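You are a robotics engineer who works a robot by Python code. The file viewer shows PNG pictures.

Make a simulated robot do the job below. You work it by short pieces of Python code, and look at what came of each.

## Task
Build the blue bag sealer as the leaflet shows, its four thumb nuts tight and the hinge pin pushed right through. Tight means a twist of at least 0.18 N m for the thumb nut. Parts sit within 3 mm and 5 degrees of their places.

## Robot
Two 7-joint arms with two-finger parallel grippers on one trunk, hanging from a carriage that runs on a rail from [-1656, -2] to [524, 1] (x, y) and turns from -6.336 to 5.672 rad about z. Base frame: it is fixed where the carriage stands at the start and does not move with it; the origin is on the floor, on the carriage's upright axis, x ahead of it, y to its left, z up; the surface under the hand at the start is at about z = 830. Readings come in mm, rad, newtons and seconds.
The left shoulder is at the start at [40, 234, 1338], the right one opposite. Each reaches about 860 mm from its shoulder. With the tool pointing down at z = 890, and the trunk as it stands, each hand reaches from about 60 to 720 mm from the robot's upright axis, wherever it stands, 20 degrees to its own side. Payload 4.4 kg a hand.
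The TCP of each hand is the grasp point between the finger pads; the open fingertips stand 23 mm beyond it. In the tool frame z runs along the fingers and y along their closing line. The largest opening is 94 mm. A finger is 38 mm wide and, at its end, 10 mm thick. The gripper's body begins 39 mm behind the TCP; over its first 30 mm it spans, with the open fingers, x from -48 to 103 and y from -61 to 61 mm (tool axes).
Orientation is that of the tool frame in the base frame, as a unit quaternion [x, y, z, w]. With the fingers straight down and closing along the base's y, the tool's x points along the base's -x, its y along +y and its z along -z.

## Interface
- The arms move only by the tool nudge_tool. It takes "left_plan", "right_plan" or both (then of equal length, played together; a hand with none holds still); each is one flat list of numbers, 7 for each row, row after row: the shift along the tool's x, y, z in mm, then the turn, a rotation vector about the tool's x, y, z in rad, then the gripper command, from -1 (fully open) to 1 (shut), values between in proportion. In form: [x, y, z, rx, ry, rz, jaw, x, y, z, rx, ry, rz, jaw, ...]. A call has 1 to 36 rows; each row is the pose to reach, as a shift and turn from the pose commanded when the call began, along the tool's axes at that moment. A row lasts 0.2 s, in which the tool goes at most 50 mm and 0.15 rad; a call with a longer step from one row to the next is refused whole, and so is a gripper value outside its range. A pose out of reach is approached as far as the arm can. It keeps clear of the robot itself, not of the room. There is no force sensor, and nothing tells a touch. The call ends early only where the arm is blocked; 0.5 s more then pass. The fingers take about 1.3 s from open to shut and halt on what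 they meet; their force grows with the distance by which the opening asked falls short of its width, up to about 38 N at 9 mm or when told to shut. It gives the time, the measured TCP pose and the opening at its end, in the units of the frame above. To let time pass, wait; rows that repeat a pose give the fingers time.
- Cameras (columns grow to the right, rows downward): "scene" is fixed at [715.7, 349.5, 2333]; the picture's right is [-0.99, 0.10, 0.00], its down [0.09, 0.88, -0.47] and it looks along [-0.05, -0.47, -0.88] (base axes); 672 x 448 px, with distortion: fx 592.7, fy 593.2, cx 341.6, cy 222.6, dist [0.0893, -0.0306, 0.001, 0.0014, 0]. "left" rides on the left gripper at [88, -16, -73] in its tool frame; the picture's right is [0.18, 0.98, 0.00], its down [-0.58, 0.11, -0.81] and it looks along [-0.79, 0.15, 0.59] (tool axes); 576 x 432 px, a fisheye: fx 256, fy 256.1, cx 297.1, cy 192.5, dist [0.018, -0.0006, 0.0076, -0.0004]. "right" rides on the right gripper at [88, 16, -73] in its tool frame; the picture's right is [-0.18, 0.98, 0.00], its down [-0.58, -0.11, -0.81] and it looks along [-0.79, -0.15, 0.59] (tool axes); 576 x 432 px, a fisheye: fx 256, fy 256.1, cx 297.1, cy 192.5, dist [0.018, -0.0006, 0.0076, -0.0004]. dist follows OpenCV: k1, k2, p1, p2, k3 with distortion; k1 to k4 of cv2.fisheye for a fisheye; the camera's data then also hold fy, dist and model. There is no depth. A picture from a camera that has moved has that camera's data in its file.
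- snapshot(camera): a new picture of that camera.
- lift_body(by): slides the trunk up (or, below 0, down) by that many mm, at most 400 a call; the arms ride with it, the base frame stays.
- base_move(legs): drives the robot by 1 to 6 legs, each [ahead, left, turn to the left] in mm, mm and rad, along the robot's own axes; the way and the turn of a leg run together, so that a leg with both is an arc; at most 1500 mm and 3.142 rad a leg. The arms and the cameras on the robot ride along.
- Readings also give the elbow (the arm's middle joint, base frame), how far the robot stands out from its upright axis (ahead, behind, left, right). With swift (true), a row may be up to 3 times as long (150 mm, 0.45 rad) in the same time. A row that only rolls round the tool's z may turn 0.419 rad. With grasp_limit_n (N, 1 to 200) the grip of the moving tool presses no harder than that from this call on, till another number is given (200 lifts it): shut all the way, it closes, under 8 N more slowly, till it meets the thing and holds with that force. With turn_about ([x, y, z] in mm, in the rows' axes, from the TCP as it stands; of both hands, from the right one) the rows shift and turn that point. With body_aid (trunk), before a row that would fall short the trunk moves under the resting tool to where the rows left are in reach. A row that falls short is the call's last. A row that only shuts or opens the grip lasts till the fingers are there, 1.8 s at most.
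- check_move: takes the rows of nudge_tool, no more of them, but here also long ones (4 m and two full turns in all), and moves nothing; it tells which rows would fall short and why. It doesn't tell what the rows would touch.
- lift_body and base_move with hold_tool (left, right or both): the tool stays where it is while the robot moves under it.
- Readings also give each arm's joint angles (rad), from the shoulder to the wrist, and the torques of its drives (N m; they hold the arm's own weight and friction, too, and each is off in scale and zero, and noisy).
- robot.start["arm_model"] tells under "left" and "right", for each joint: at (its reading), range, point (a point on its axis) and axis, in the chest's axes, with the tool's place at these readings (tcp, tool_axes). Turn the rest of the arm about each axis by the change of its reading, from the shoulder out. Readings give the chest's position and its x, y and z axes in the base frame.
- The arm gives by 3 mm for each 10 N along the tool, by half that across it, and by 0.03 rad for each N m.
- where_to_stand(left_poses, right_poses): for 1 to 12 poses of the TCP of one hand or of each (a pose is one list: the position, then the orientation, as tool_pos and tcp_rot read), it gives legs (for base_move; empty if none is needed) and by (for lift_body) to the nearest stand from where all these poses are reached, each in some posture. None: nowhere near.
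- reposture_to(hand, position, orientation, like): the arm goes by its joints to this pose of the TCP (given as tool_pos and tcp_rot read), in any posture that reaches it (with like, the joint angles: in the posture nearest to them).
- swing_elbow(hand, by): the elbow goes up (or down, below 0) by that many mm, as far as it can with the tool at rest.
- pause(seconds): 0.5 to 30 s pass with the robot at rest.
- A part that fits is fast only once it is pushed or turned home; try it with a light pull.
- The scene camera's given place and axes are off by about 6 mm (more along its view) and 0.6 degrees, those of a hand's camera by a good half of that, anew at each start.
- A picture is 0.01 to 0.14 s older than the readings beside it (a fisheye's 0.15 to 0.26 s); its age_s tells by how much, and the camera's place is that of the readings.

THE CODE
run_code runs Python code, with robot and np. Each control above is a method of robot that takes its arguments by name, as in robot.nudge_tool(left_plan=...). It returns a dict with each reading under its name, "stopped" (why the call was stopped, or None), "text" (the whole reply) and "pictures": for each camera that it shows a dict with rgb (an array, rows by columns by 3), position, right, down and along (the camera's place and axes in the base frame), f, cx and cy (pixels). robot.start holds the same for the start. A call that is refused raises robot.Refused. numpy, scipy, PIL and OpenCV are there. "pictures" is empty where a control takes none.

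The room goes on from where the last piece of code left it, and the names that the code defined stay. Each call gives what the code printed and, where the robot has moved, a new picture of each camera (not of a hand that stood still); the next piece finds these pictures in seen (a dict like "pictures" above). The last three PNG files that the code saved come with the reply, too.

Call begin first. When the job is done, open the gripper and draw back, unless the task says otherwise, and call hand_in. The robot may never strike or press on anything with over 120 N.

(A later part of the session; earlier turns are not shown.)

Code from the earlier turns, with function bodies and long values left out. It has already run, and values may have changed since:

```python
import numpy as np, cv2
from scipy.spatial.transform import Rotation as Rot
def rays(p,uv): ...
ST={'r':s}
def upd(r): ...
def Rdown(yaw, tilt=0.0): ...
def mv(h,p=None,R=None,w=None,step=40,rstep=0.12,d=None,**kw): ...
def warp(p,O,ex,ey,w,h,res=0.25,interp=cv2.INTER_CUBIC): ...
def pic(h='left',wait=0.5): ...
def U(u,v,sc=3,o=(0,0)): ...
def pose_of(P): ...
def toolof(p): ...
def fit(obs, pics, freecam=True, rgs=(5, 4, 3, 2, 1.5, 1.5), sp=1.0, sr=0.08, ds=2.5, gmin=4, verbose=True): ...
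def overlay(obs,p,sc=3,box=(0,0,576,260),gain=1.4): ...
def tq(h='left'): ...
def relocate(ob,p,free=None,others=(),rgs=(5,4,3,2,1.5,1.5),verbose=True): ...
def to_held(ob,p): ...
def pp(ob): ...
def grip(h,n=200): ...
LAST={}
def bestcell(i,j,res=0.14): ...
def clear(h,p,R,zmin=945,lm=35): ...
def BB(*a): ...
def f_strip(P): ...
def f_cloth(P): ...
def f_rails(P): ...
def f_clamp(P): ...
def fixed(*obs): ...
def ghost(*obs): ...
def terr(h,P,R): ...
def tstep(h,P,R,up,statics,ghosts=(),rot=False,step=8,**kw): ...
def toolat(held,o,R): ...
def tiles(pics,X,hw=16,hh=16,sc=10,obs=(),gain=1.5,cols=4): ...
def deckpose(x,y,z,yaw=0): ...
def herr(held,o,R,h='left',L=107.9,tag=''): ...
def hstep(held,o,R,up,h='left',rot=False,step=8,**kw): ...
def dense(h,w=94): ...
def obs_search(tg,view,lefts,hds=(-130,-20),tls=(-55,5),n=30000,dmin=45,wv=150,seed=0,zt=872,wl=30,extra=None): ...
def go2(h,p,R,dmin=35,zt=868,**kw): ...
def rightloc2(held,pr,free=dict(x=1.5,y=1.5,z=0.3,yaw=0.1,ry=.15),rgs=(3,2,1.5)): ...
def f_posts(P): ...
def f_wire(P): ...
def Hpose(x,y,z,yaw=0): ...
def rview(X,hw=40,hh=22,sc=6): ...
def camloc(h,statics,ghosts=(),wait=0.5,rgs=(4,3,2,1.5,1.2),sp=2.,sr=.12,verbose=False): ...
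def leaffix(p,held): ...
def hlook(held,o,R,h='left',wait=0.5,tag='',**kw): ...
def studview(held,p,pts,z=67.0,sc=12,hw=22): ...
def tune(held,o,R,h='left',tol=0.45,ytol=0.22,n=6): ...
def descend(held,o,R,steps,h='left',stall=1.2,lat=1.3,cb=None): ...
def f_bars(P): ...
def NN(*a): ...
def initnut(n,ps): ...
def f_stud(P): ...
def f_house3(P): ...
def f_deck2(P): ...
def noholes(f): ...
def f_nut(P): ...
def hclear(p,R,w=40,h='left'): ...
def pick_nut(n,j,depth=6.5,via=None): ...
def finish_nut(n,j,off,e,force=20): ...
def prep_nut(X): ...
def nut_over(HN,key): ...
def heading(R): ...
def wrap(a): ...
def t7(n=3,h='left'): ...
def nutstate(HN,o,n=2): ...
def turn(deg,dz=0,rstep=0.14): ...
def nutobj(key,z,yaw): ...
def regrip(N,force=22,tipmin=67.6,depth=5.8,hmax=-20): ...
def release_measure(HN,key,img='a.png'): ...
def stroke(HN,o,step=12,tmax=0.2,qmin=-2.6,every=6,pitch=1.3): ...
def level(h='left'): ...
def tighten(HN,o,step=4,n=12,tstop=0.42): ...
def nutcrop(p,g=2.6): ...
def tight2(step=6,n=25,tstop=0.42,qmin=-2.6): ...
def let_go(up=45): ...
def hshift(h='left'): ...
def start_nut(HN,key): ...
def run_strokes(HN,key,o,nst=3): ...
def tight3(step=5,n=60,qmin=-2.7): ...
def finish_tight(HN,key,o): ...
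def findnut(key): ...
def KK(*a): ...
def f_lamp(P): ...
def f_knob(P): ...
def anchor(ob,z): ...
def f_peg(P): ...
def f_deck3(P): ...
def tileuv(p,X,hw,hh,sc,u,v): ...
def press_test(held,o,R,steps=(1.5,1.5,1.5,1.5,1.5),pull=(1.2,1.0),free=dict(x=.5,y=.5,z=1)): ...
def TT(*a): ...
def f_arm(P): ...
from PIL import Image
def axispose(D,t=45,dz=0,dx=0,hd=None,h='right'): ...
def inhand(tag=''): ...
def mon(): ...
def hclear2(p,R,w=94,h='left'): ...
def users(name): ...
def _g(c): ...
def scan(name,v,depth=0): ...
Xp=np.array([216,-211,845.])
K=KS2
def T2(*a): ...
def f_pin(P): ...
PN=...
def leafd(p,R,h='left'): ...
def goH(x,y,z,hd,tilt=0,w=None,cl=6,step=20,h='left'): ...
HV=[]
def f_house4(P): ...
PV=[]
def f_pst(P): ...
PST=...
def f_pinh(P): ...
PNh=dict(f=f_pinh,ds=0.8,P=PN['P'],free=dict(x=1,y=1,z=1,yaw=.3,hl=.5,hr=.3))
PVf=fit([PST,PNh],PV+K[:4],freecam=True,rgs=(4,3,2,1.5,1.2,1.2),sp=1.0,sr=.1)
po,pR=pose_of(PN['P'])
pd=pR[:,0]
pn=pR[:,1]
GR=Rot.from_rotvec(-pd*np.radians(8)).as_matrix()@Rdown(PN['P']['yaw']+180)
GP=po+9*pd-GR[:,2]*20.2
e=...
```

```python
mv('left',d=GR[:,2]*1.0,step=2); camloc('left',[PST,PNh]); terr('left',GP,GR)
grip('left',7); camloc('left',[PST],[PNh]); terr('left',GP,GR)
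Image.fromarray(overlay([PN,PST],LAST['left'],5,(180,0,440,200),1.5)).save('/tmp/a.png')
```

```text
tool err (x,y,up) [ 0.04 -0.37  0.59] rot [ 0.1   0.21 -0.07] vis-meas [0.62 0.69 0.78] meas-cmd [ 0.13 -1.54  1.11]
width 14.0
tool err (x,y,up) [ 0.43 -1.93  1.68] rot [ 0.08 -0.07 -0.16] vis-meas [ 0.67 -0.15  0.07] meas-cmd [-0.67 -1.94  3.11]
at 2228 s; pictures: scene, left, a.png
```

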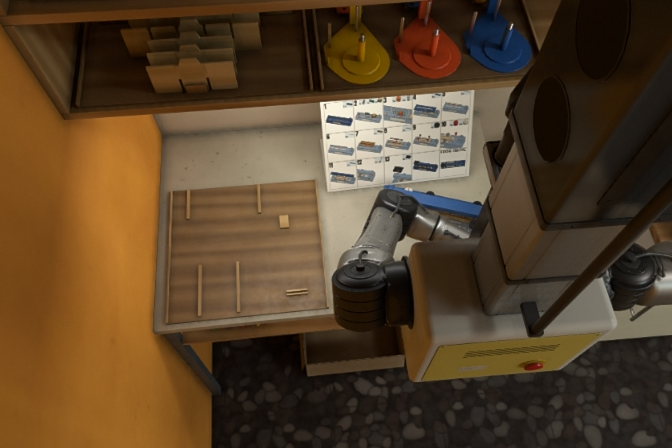

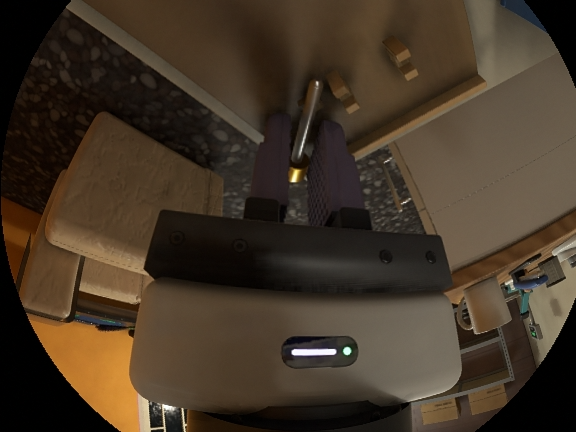

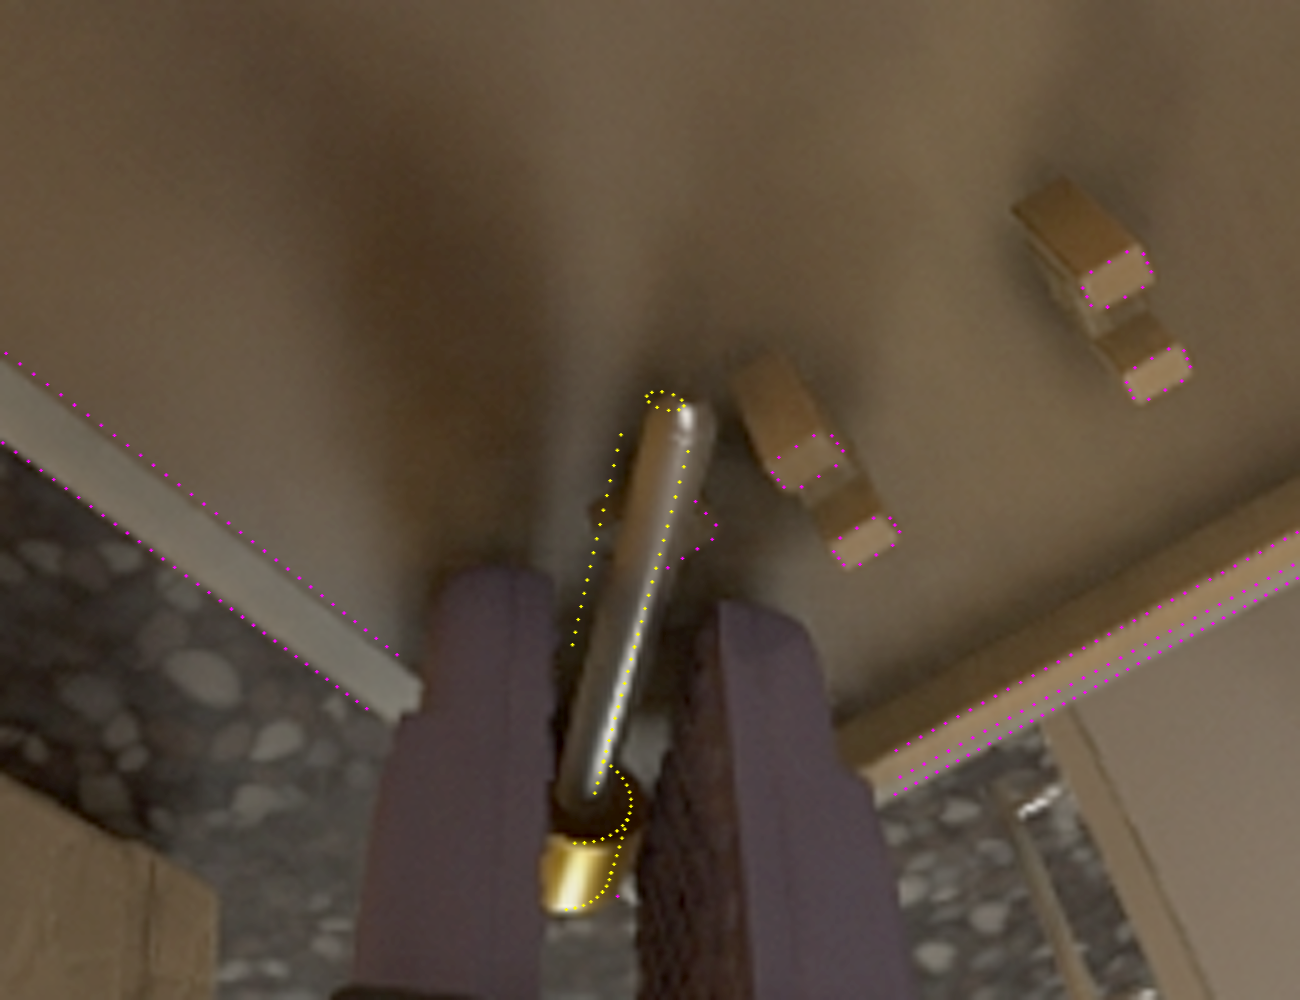

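```python
def pinloc(free=dict(x=1.5,y=1.5,z=.5,yaw=.2)):
    X=dict(PNh,P=dict(PN['P'])); relocate(X,LAST['left'],free,rgs=(4,3,2,1.5,1.2)); return X
mv('left',d=[0,0,2.8],step=2); camloc('left',[PST],[PNh]); terr('left',GP,GR); print(tq())
Image.fromarray(overlay([PN,PST],LAST['left'],5,(180,0,440,200),1.5)).save('/tmp/a.png')
mv('left',d=pn*3.5+pd*6,step=2); camloc('left',[PST],[PNh]); terr('left',GP,GR); print(tq(),ST['r']['left_width'])
Image.fromarray(overlay([PN,PST],LAST['left'],5,(180,0,440,200),1.5)).save('/tmp/b.png')
```

```text
tool err (x,y,up) [ 1.02 -1.41  1.87] rot [ 0.11 -0.36 -0.13] vis-meas [ 0.36 -0.71  2.09] meas-cmd [ 0.43 -1.44 -1.59]
[13.5  -7.57  7.49  5.33 -0.21 -0.11 -0.07]
tool err (x,y,up) [6.96 2.08 2.46] rot [ 0.04 -0.34 -0.11] vis-meas [-0.2  -1.66  1.08] meas-cmd [ 0.98 -0.42 -0.49]
[13.71 -7.31  8.45  4.62 -0.21  0.03  0.02] 14.0
at 2231 s; pictures: scene, left, a.png, b.png
```

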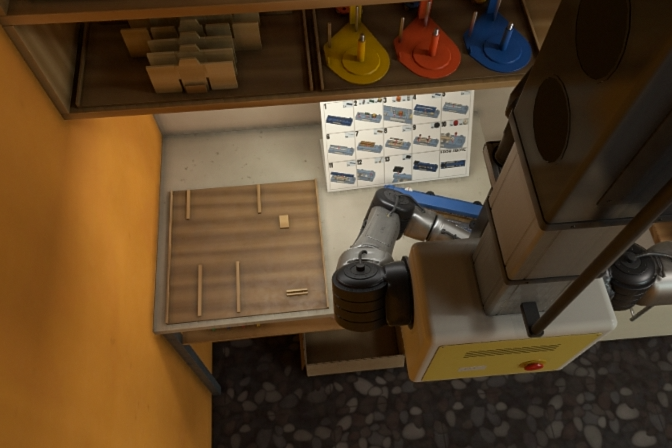

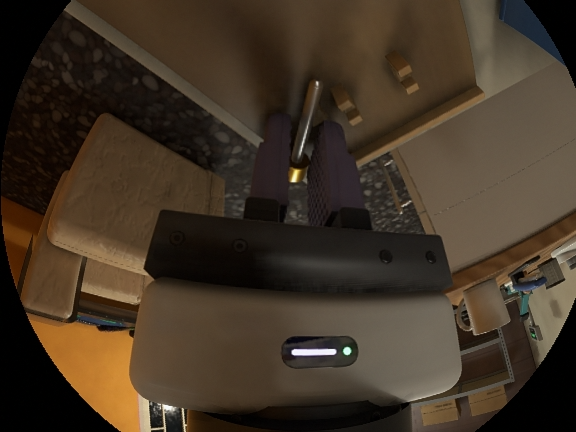

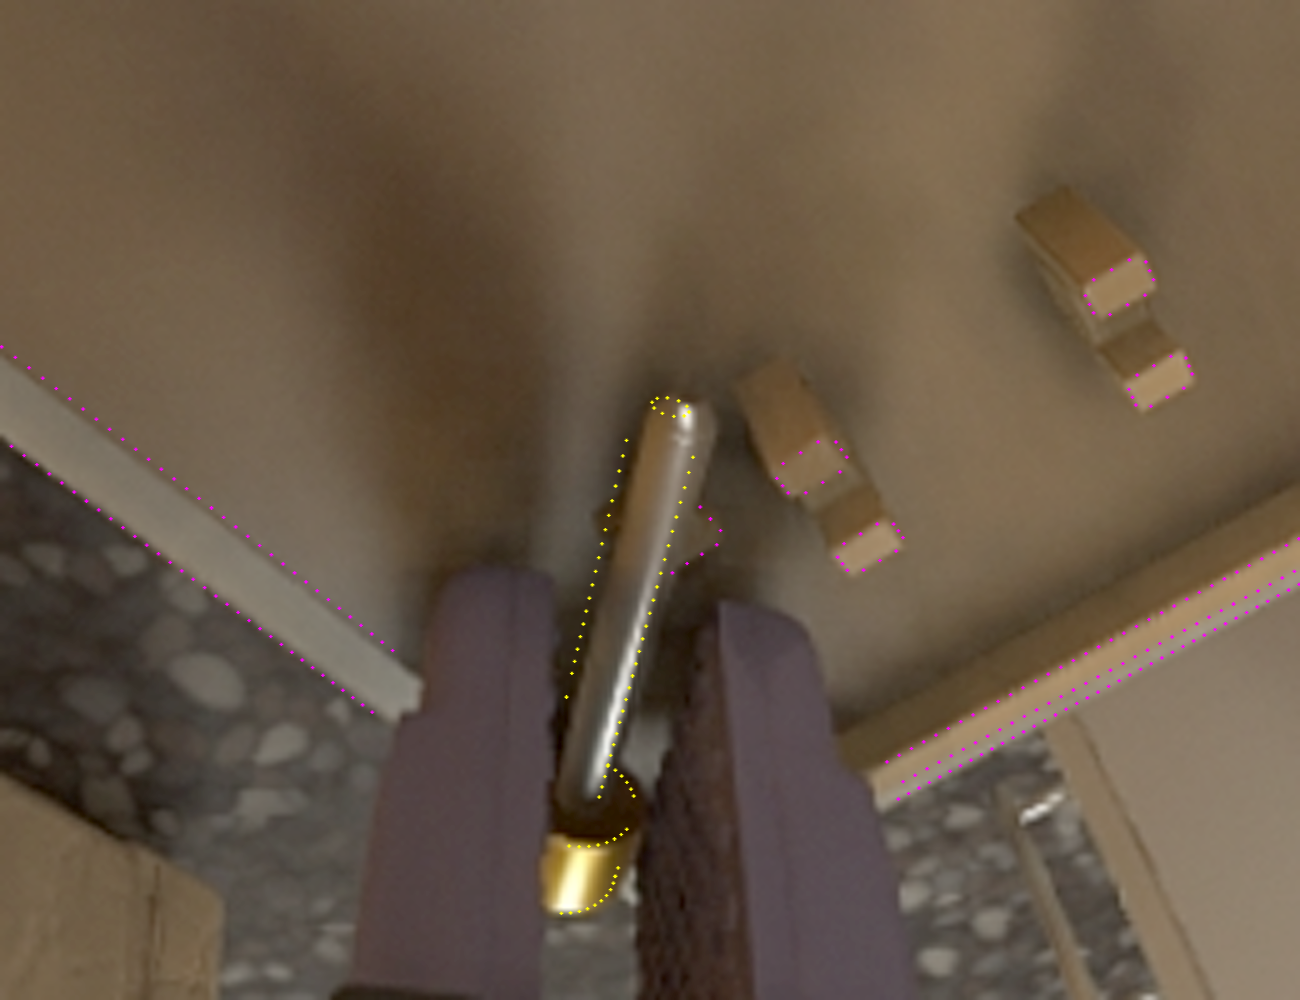

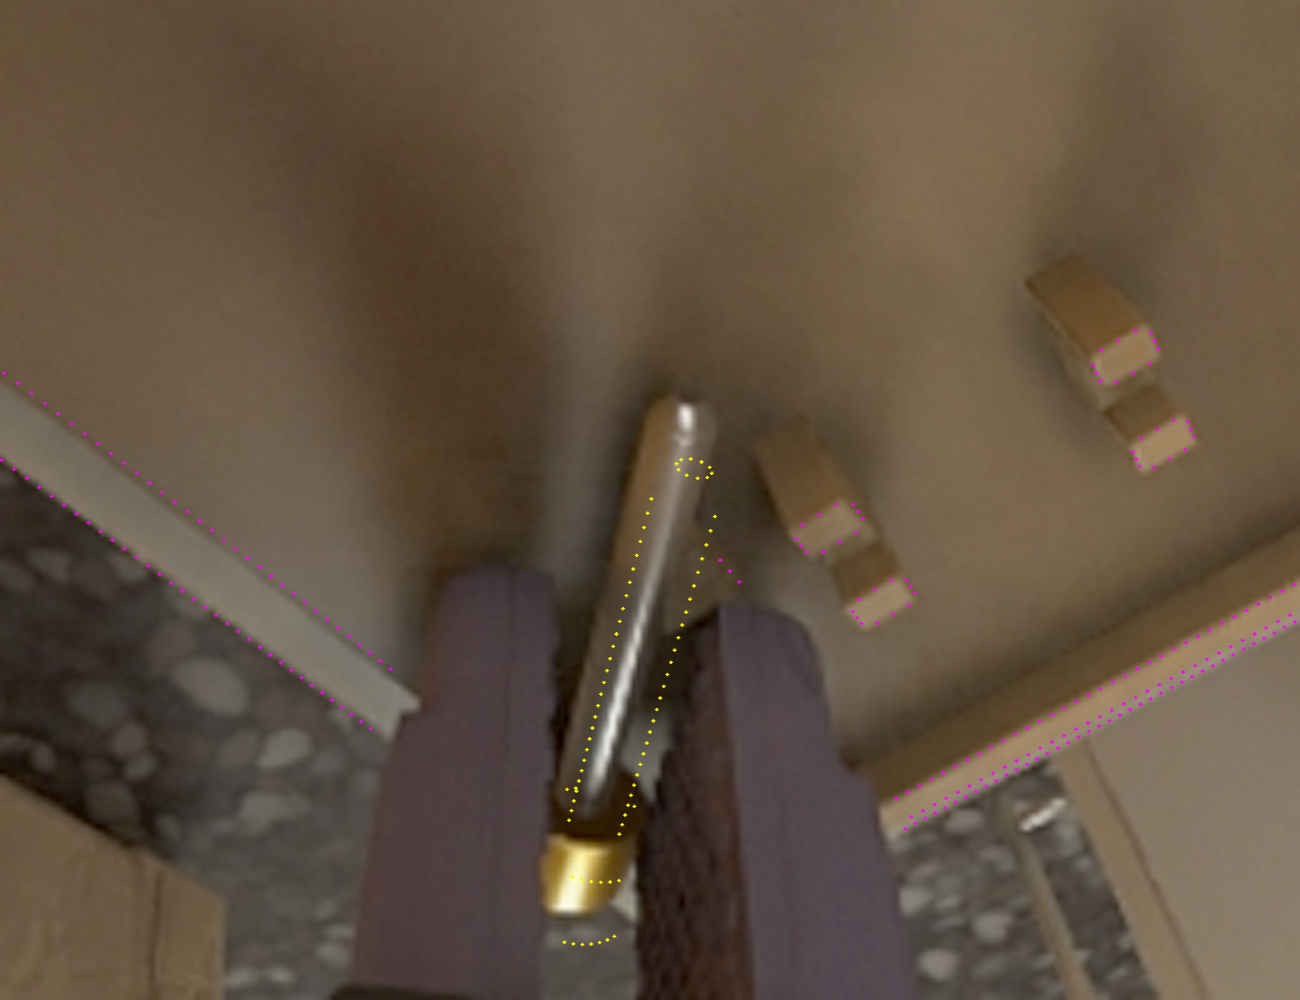

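```python
mv('left',d=[0,0,-0.5],step=2); camloc('left',[PST],[PNh]); e=terr('left',GP,GR)
mv('left',w=19.5); upd(robot.pause(seconds=1.0))
PN['P']['x'],PN['P']['y']=(po+pd*6.5+pn*2)[:2]
camloc('left',[PST],[PNh]); terr('left',GP,GR)
X=pinloc(dict(x=1.5,y=1.5,z=.2,yaw=.3)); PN['P'].update(X['P'])
Image.fromarray(overlay([PN,PST],LAST['left'],5,(180,0,440,200),1.5)).save('/tmp/a.png')
```

```text
tool err (x,y,up) [6.92 2.06 2.35] rot [ 0.06 -0.33 -0.12] vis-meas [-0.26 -1.65  1.08] meas-cmd [ 0.98 -0.42 -0.09]
tool err (x,y,up) [6.92 2.13 1.37] rot [ 0.12 -0.25 -0.12] vis-meas [ 0.19 -1.5   1.5 ] meas-cmd [ 0.48 -0.62 -1.49]
fit n=65 med=0.16 x=205.80(0.24) y=-199.51(0.14) z=843.95(0.19) yaw=-47.17(0.29)
at 2234 s; pictures: scene, left, a.png
```

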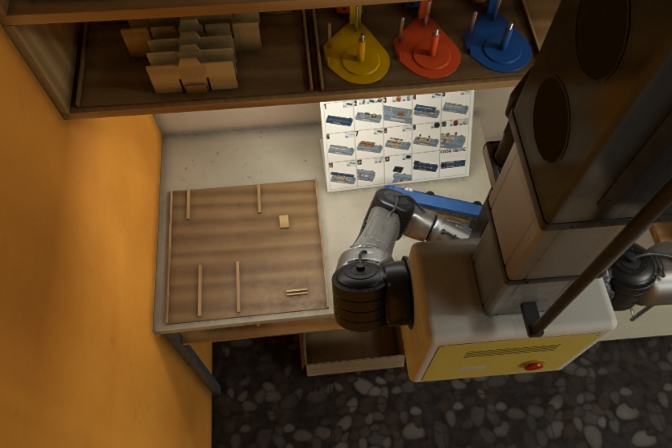

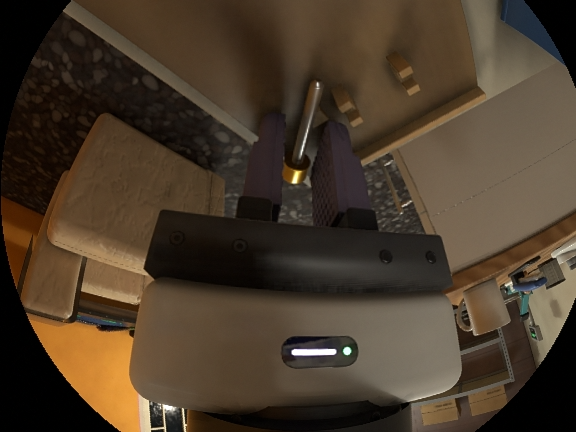

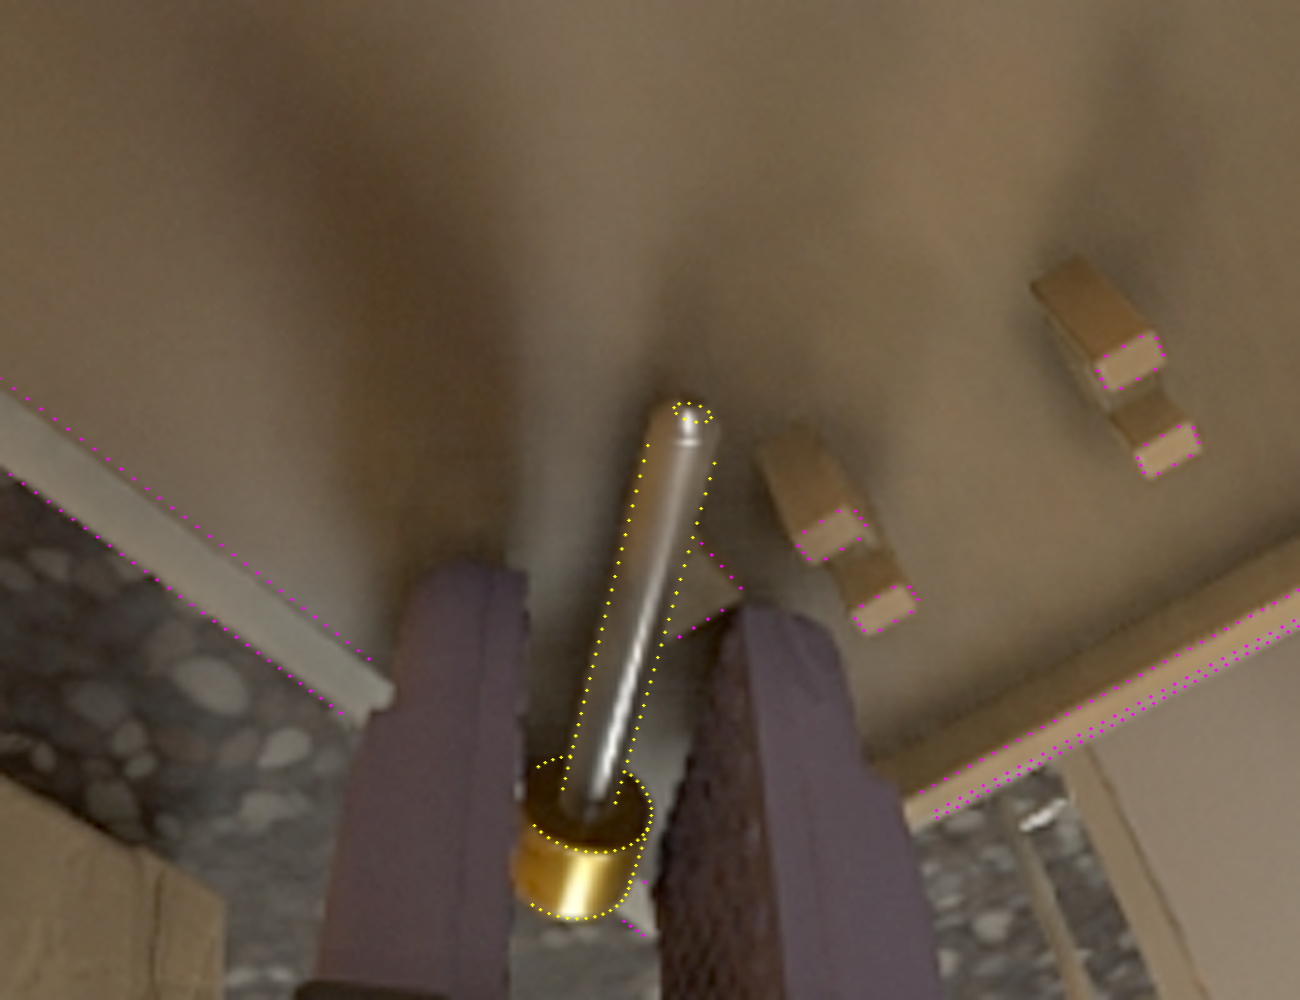

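```python
po,pR=pose_of(PN['P']); pd=pR[:,0]; pn=pR[:,1]
GR=Rot.from_rotvec(-pd*np.radians(4)).as_matrix()@Rdown(PN['P']['yaw']+180)
GP=po+6*pd-GR[:,2]*19.6
e=tstep('left',GP,GR,3,[PST,PNh],rot=True,step=2)
e=tstep('left',GP,GR,0,[PST,PNh],step=2)
if e[2]>0.5:
    mv('left',d=GR[:,2]*e[2],step=2); camloc('left',[PST,PNh]); e=terr('left',GP,GR)
Image.fromarray(overlay([PN,PST],LAST['left'],5,(180,0,440,200),1.5)).save('/tmp/a.png')
```

```text
tool err (x,y,up) [-0.34  0.29  3.8 ] rot [ 0.23 -0.14 -0.09] vis-meas [ 0.66 -1.85  2.87] meas-cmd [ 0.03  0.21 -2.09]
tool err (x,y,up) [-0.42 -0.96 -0.1 ] rot [ 0.19 -0.16 -0.08] vis-meas [ 2.3  -0.63  1.57] meas-cmd [-2.59 -1.36 -0.81]
at 2237 s; pictures: scene, left, a.png
```

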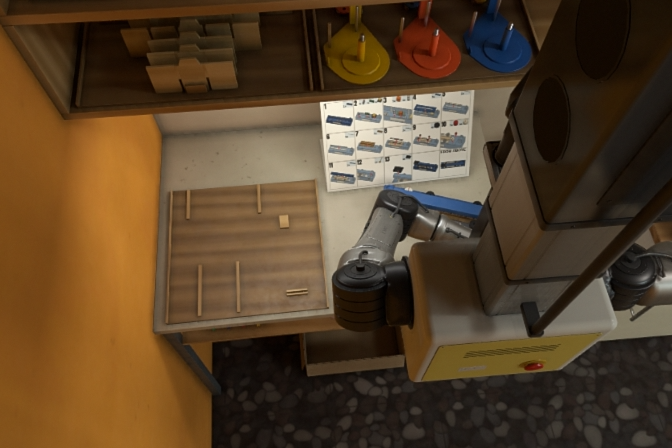

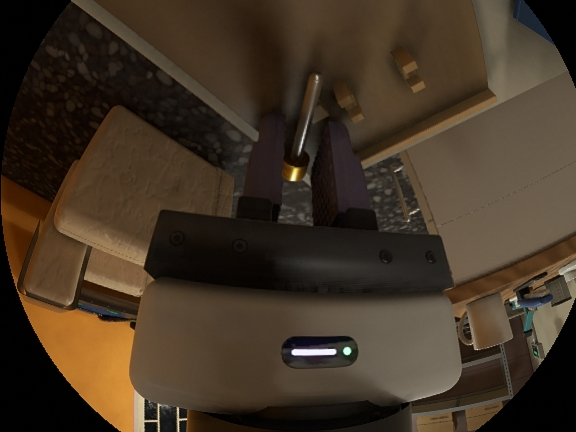

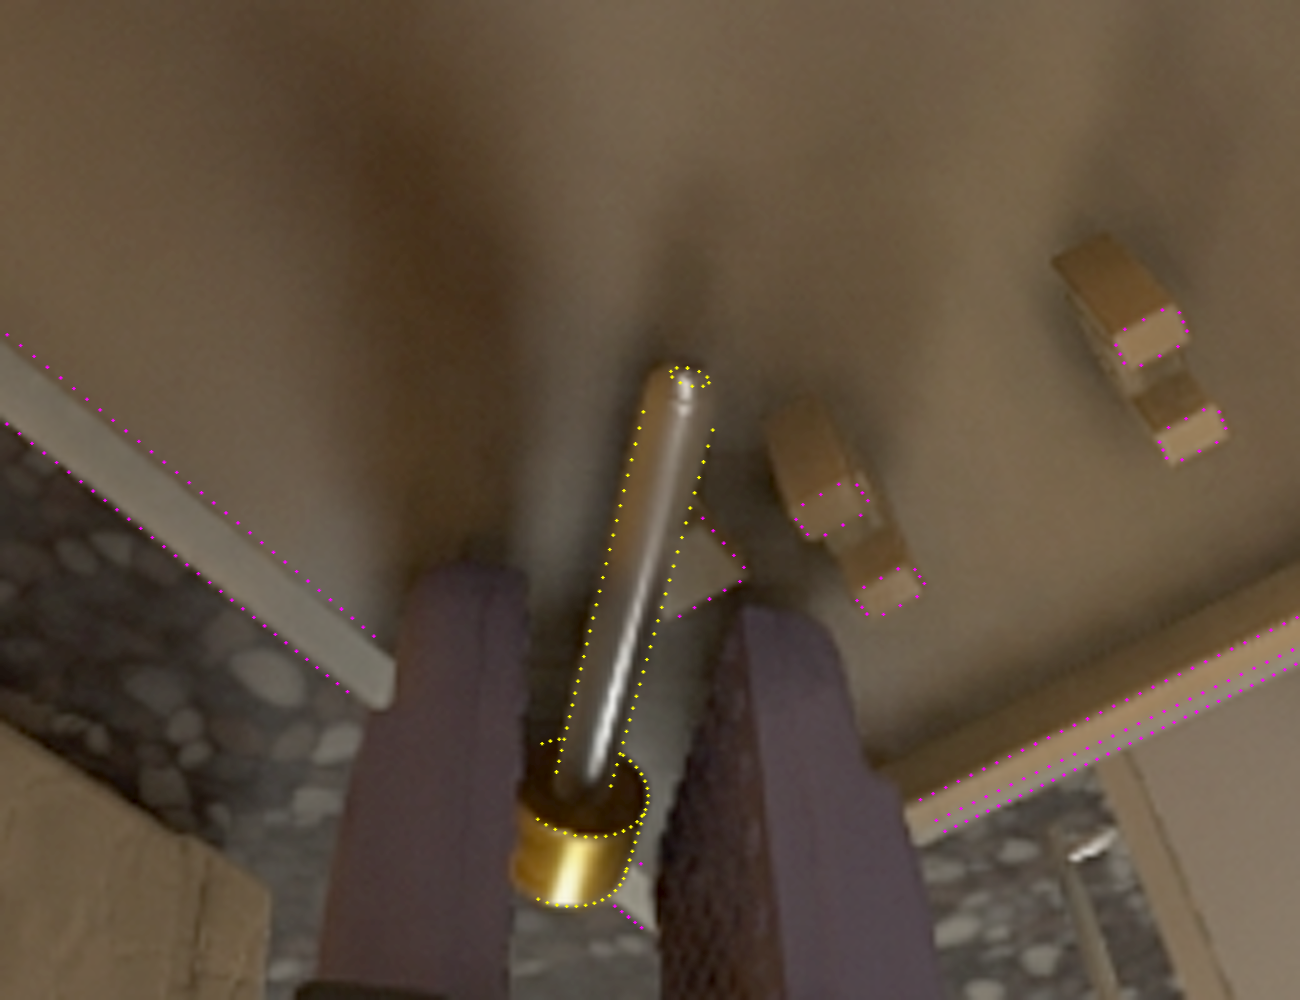

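```python
grip('left',7); grip('left',200); camloc('left',[PST],[PNh]); terr('left',GP,GR)
X=pinloc(dict(x=1,y=1,z=.2,yaw=.2)); PN['P'].update(X['P'])
PH=to_held(PN,LAST['left']); print(pp(PH))
Image.fromarray(overlay([PN,PST],LAST['left'],5,(180,0,440,200),1.5)).save('/tmp/a.png')
mv('left',d=[0,0,12],step=3); p=pic('left'); LAST['left']=p
Image.fromarray(overlay([PH],p,8,(260,60,350,200),1.5)).save('/tmp/b.png'); print(ST['r']['left_width'])
```

```text
width 14.4
width 13.4
tool err (x,y,up) [-0.29 -1.12 -0.11] rot [ 0.15 -0.18 -0.11] vis-meas [ 2.16 -0.73  1.67] meas-cmd [-2.49 -1.46 -0.91]
fit n=18 med=0.12 x=205.87(0.26) y=-198.87(0.29) z=843.96(0.19) yaw=-47.18(0.20)
{'x': -6.14, 'y': 1.51, 'z': -19.45, 'yaw': 0.1, 'rx': 3.76, 'ry': 0.0}
0.1
at 2242 s; pictures: scene, left, a.png, b.png
```

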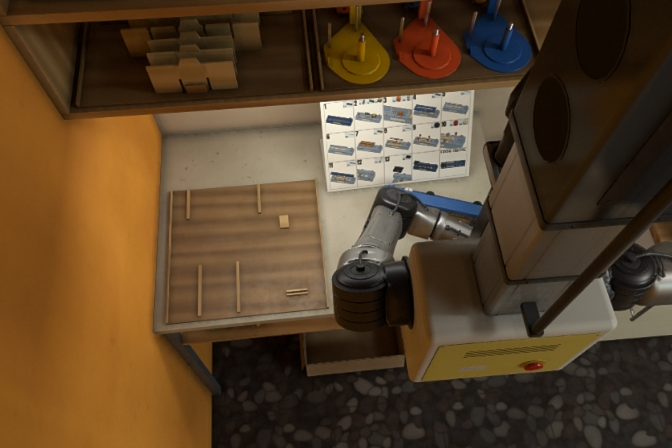

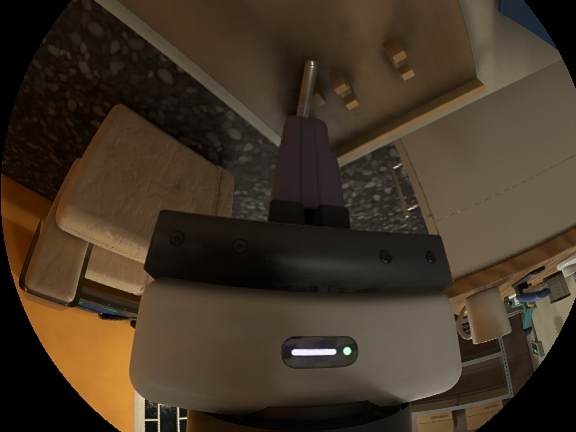

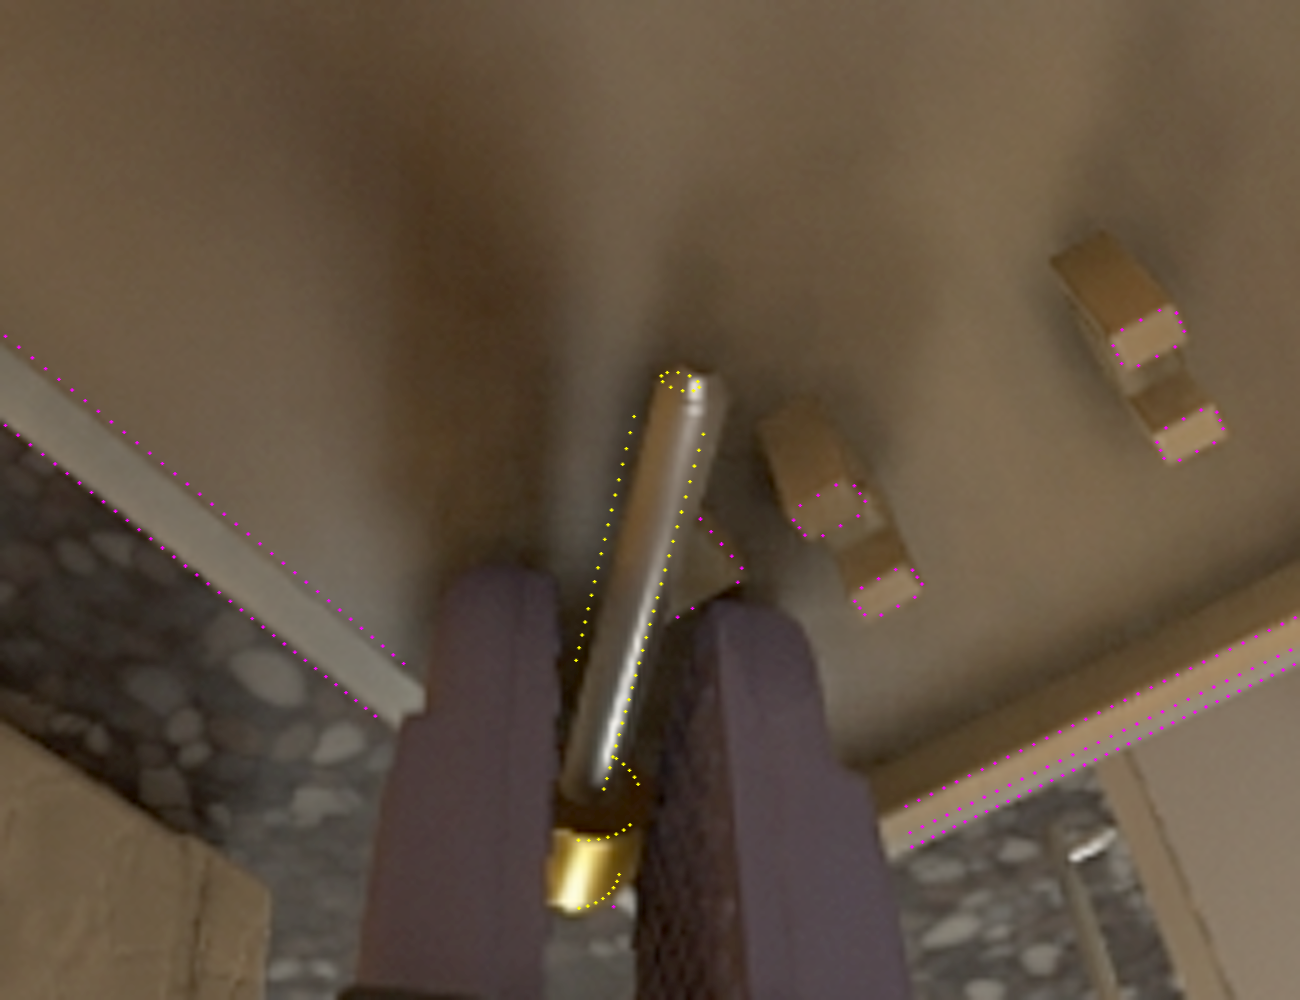

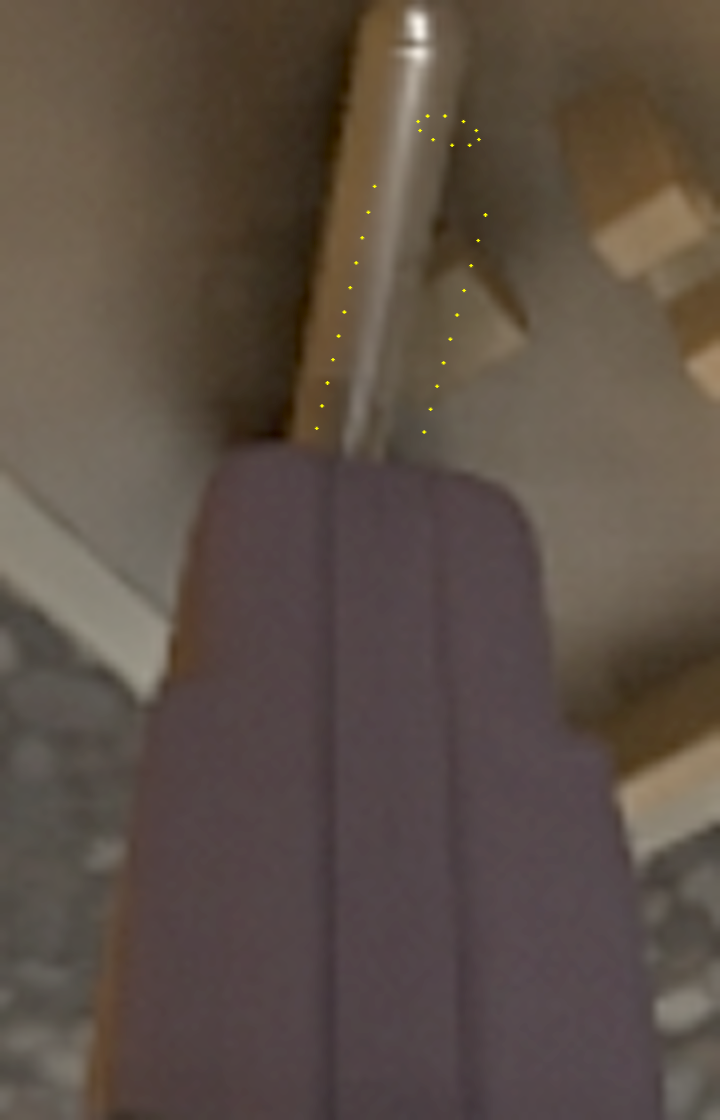

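```python
mv('left',d=[0,0,10],step=4); mv('left',w=50); upd(robot.pause(seconds=0.8))
camloc('left',[PST],[PNh],verbose=True); terr('left',GP,GR)
X=pinloc(dict(x=2,y=2,z=.3,yaw=1)); print(np.round(pR.T@(pose_of(X['P'])[0]-po),2))
Image.fromarray(overlay([dict(PN,P=X['P']),PST],LAST['left'],5,(180,0,440,240),1.5)).save('/tmp/a.png')
# finger pad seen from the camera, rectified into the tool x-z plane
def padview(p,w):
    t,Rt=toolof(p); im=warp(p,t+Rt@np.array([28,w/2,-12]),-Rt[:,0],Rt[:,2],56,42,0.07); im=np.ascontiguousarray((255*(im/255.)**(1/2.0)).astype(np.uint8))
    for x in (-19,0,19): cv2.line(im,(int((28-x)/.07),0),(int((28-x)/.07),im.shape[0]),(255,255,0),1)
    for z in (0,20,24): cv2.line(im,(0,int((z+12)/.07)),(im.shape[1],int((z+12)/.07)),(255,255,0),1)
    return im
Image.fromarray(np.hstack([padview(HV[5],93.4),padview(PV[3],93.4)])).save('/tmp/b.png')
```

```text
fit n=422 med=0.29 
tool err (x,y,up) [ 0.66 -1.96 21.82] rot [ 0.18 -0.13 -0.15] vis-meas [ 1.01 -1.76  1.01] meas-cmd [-0.19 -0.66 -0.31]
fit n=145 med=0.17 x=206.60(0.21) y=-201.05(0.15) z=844.07(0.26) yaw=-46.20(0.51)
[ 1.68 -0.46  0.12]
at 2246 s; pictures: scene, left, a.png, b.png
```

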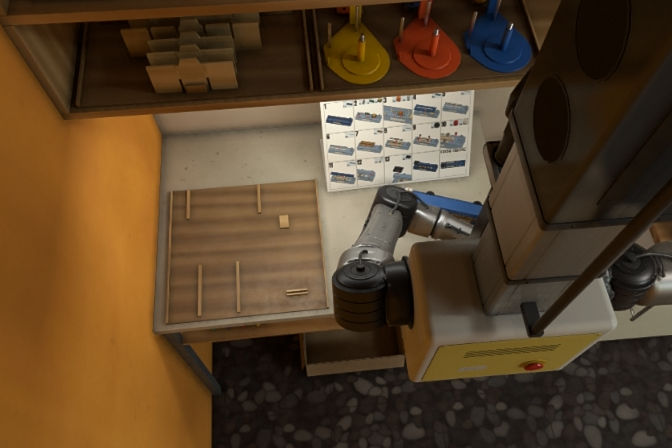

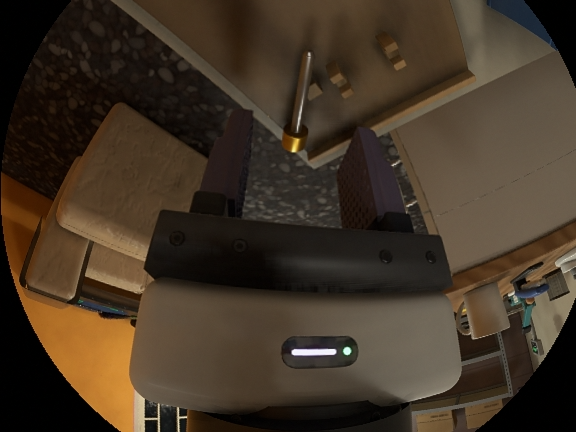

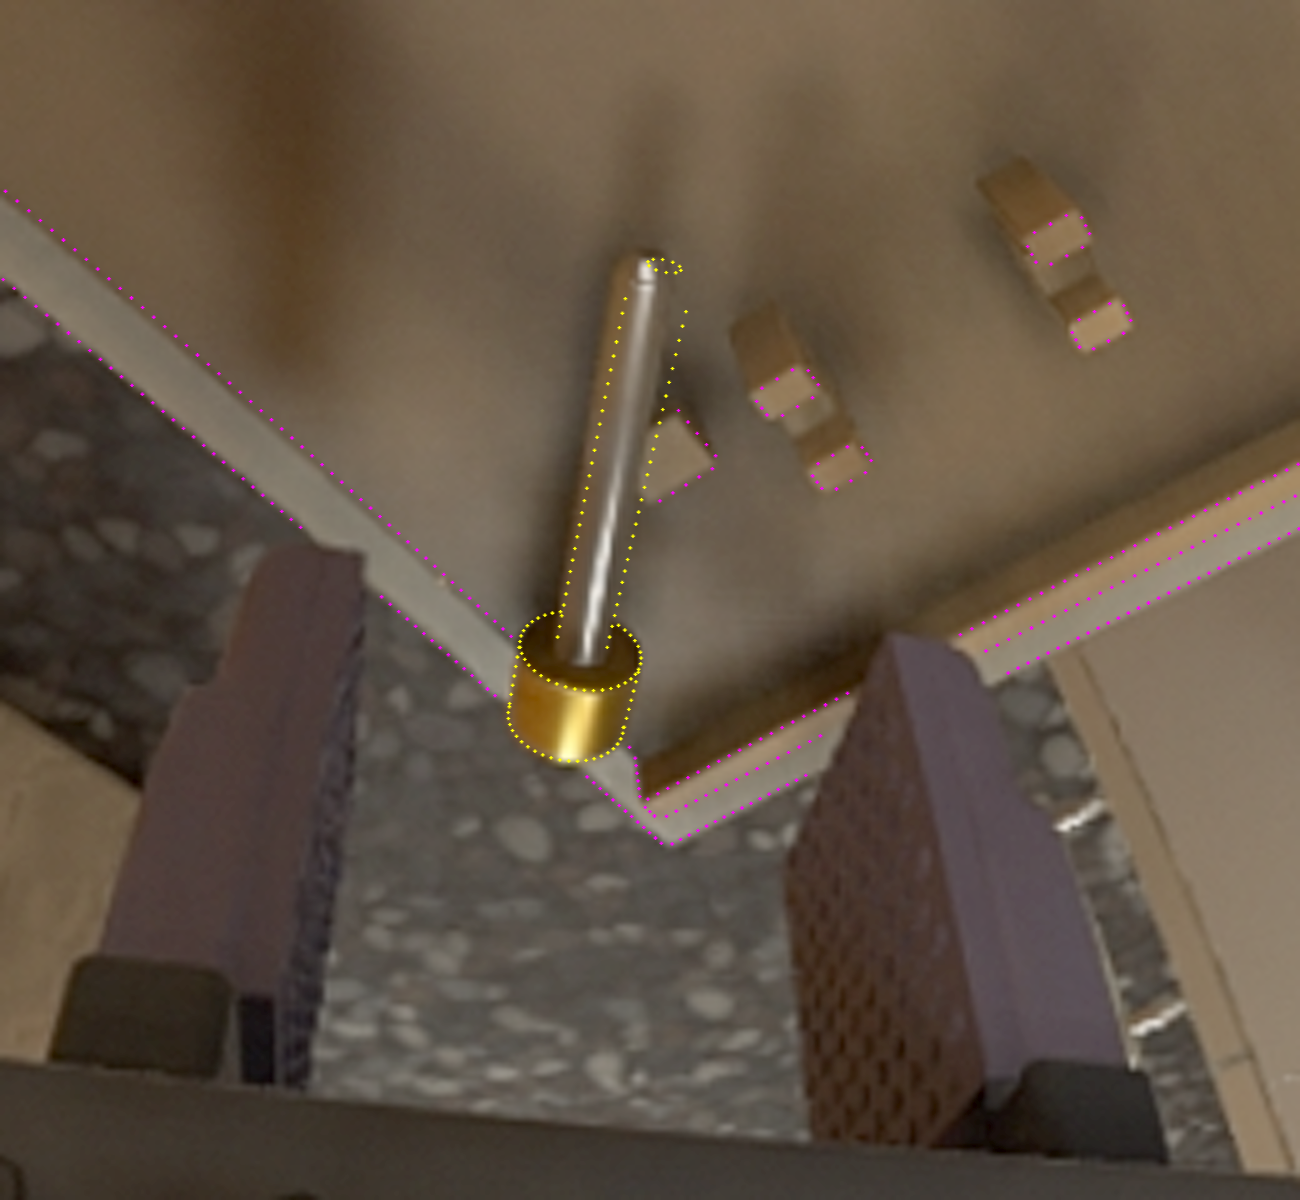

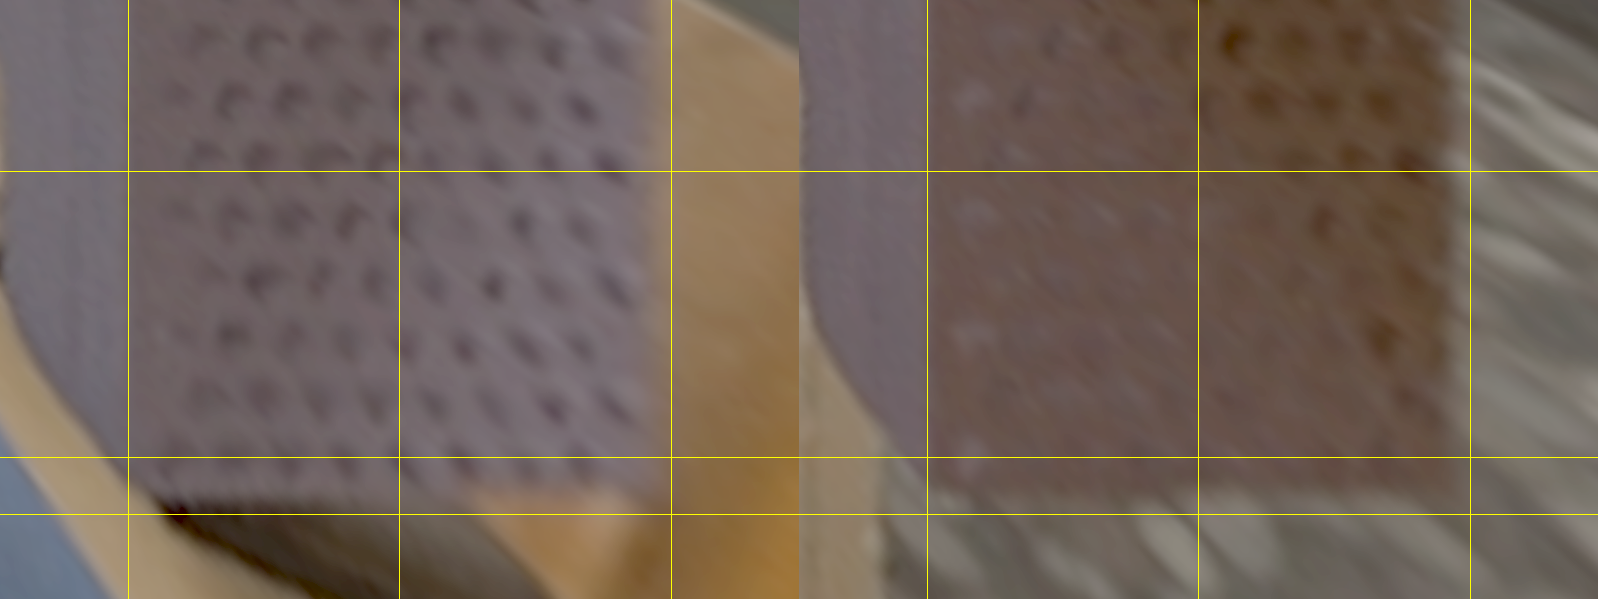

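```python
q=LAST['left']; d_=rays(q,[U(638,262,5,(180,0))])[0]; tipw=q['position']+d_*(844-q['position'][2])/d_[2]
PN['P'].update(X['P']); PN['P']['z']=843.95; PN['P']['yaw']=np.degrees(np.arctan2(tipw[1]-PN['P']['y'],tipw[0]-PN['P']['x'])); print(tipw,pp(PN),np.linalg.norm(tipw[:2]-[PN['P']['x'],PN['P']['y']]))
po,pR=pose_of(PN['P']); pd=pR[:,0]; pn=pR[:,1]
GR=Rot.from_rotvec(-pd*np.radians(3)).as_matrix()@Rdown(PN['P']['yaw']+180)
GP=po+3.5*pd-GR[:,2]*19.3-pn*0.5
mv('left',w=19.5)
e=tstep('left',GP,GR,12,[PST,PNh],rot=True,step=4)
e=tstep('left',GP,GR,4,[PST,PNh],step=3)
e=tstep('left',GP,GR,0,[PST,PNh],step=2)
Image.fromarray(overlay([PN,PST],LAST['left'],5,(180,0,440,200),1.5)).save('/tmp/a.png')
```

```text
[ 242.04 -234.47  844.  ] {'x': 206.6, 'y': -201.05, 'z': 843.95, 'yaw': -43.31, 'rx': 0.0, 'ry': 0.0} 48.70961487285511
tool err (x,y,up) [-0.4  -0.3  11.98] rot [-0.07 -0.03  0.06] vis-meas [ 0.93 -0.87  1.91] meas-cmd [-0.61 -1.49 -1.21]
tool err (x,y,up) [-0.27  0.3   3.25] rot [-0.12 -0.05  0.09] vis-meas [ 0.92 -1.85  0.35] meas-cmd [-0.62 -0.13 -0.42]
tool err (x,y,up) [-0.26  0.23  0.99] rot [-0.05 -0.03  0.07] vis-meas [-0.29 -1.6   1.9 ] meas-cmd [ 0.6   0.   -0.99]
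at 2251 s; pictures: scene, left, a.png
```

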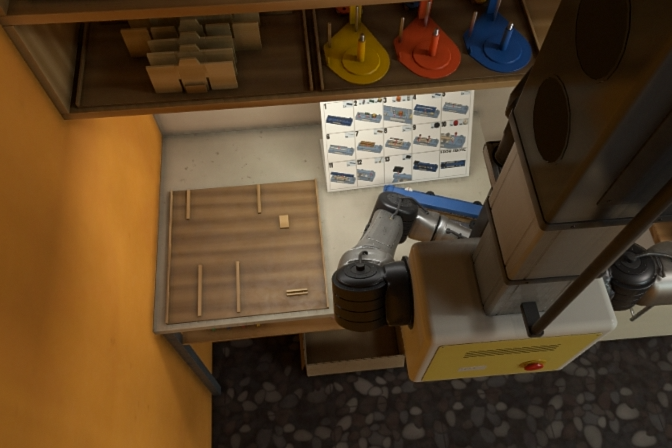

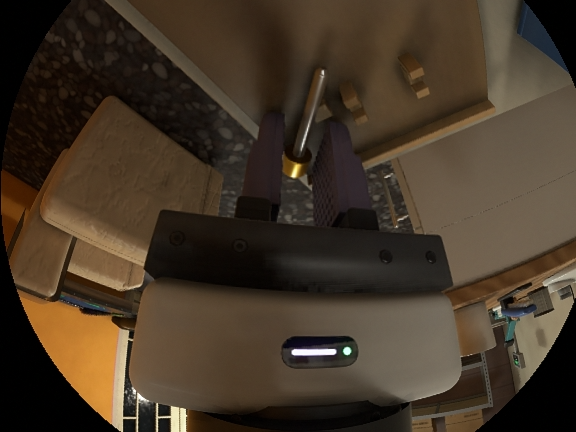

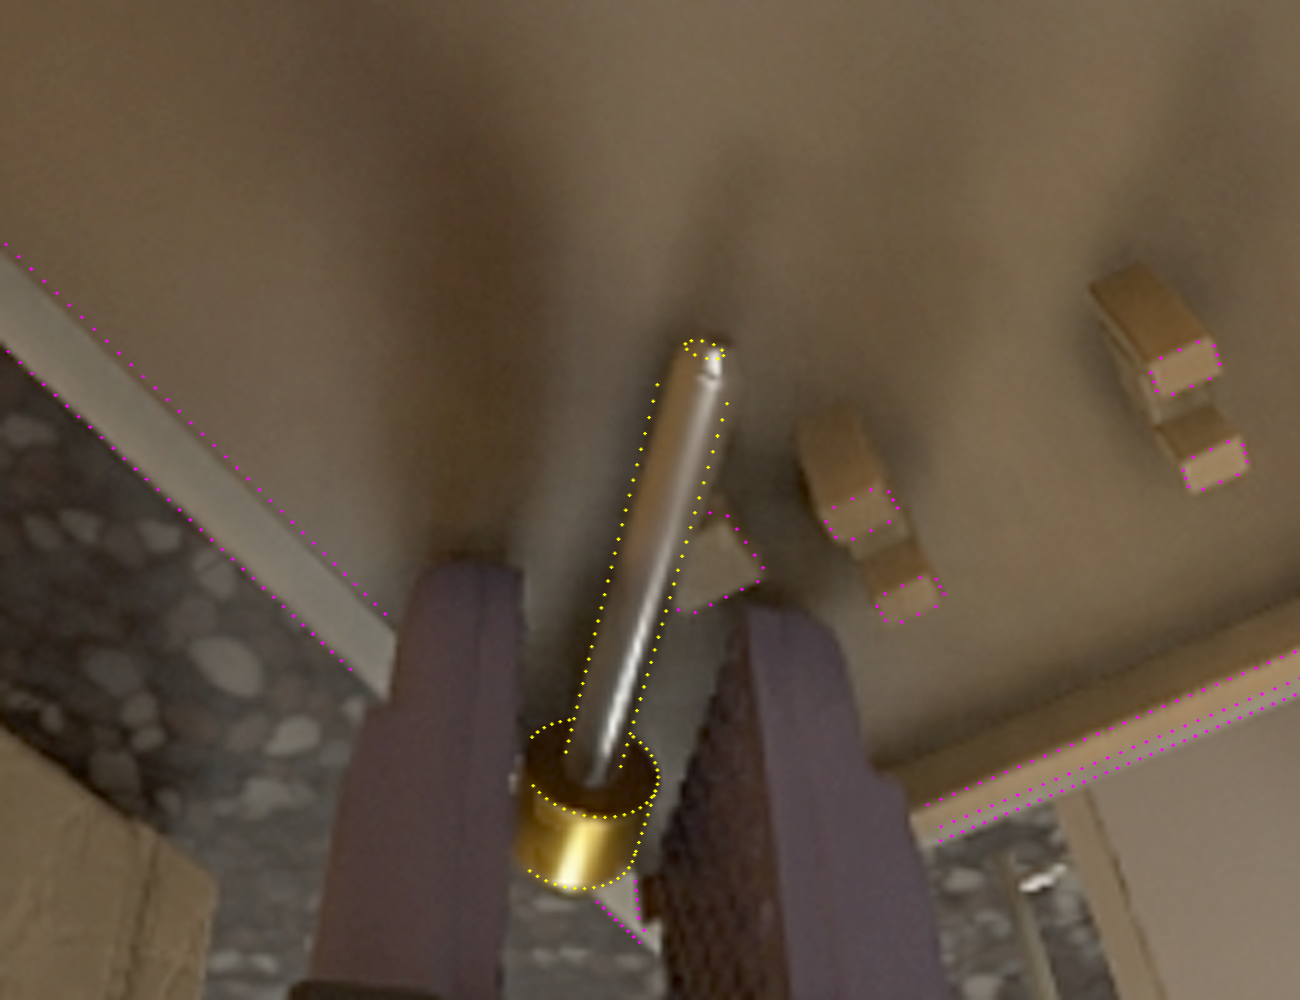

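```python
grip('left',7); camloc('left',[PST],[PNh]); terr('left',GP,GR); a0=LAST['left']
mv('left',d=[0,0,2.5],step=2); camloc('left',[PST],[PNh]); terr('left',GP,GR); a1=LAST['left']; print(ST['r']['left_width'])
upd(robot.pause(seconds=4)); camloc('left',[PST],[PNh]); terr('left',GP,GR); a2=LAST['left']; print(ST['r']['left_width'])
Image.fromarray(np.hstack([overlay([],a,8,(275,55,335,190),1.6) for a in (a0,a1,a2)])).save('/tmp/a.png')
```

```text
width 14.3
tool err (x,y,up) [2.3  2.35 1.49] rot [-0.17  0.18  0.07] vis-meas [ 3.33 -1.7   2.29] meas-cmd [ 0.3  -0.1  -0.99]
tool err (x,y,up) [-0.63 -0.64  3.21] rot [-0.03 -0.02  0.09] vis-meas [-0.19 -1.79  1.56] meas-cmd [-0.3  -0.1  -0.89]
14.3
tool err (x,y,up) [-0.69 -0.59  3.13] rot [-0.06 -0.03  0.1 ] vis-meas [-0.2  -1.82  1.58] meas-cmd [-0.3   0.   -0.99]
14.3
at 2259 s; pictures: scene, left, a.png
```

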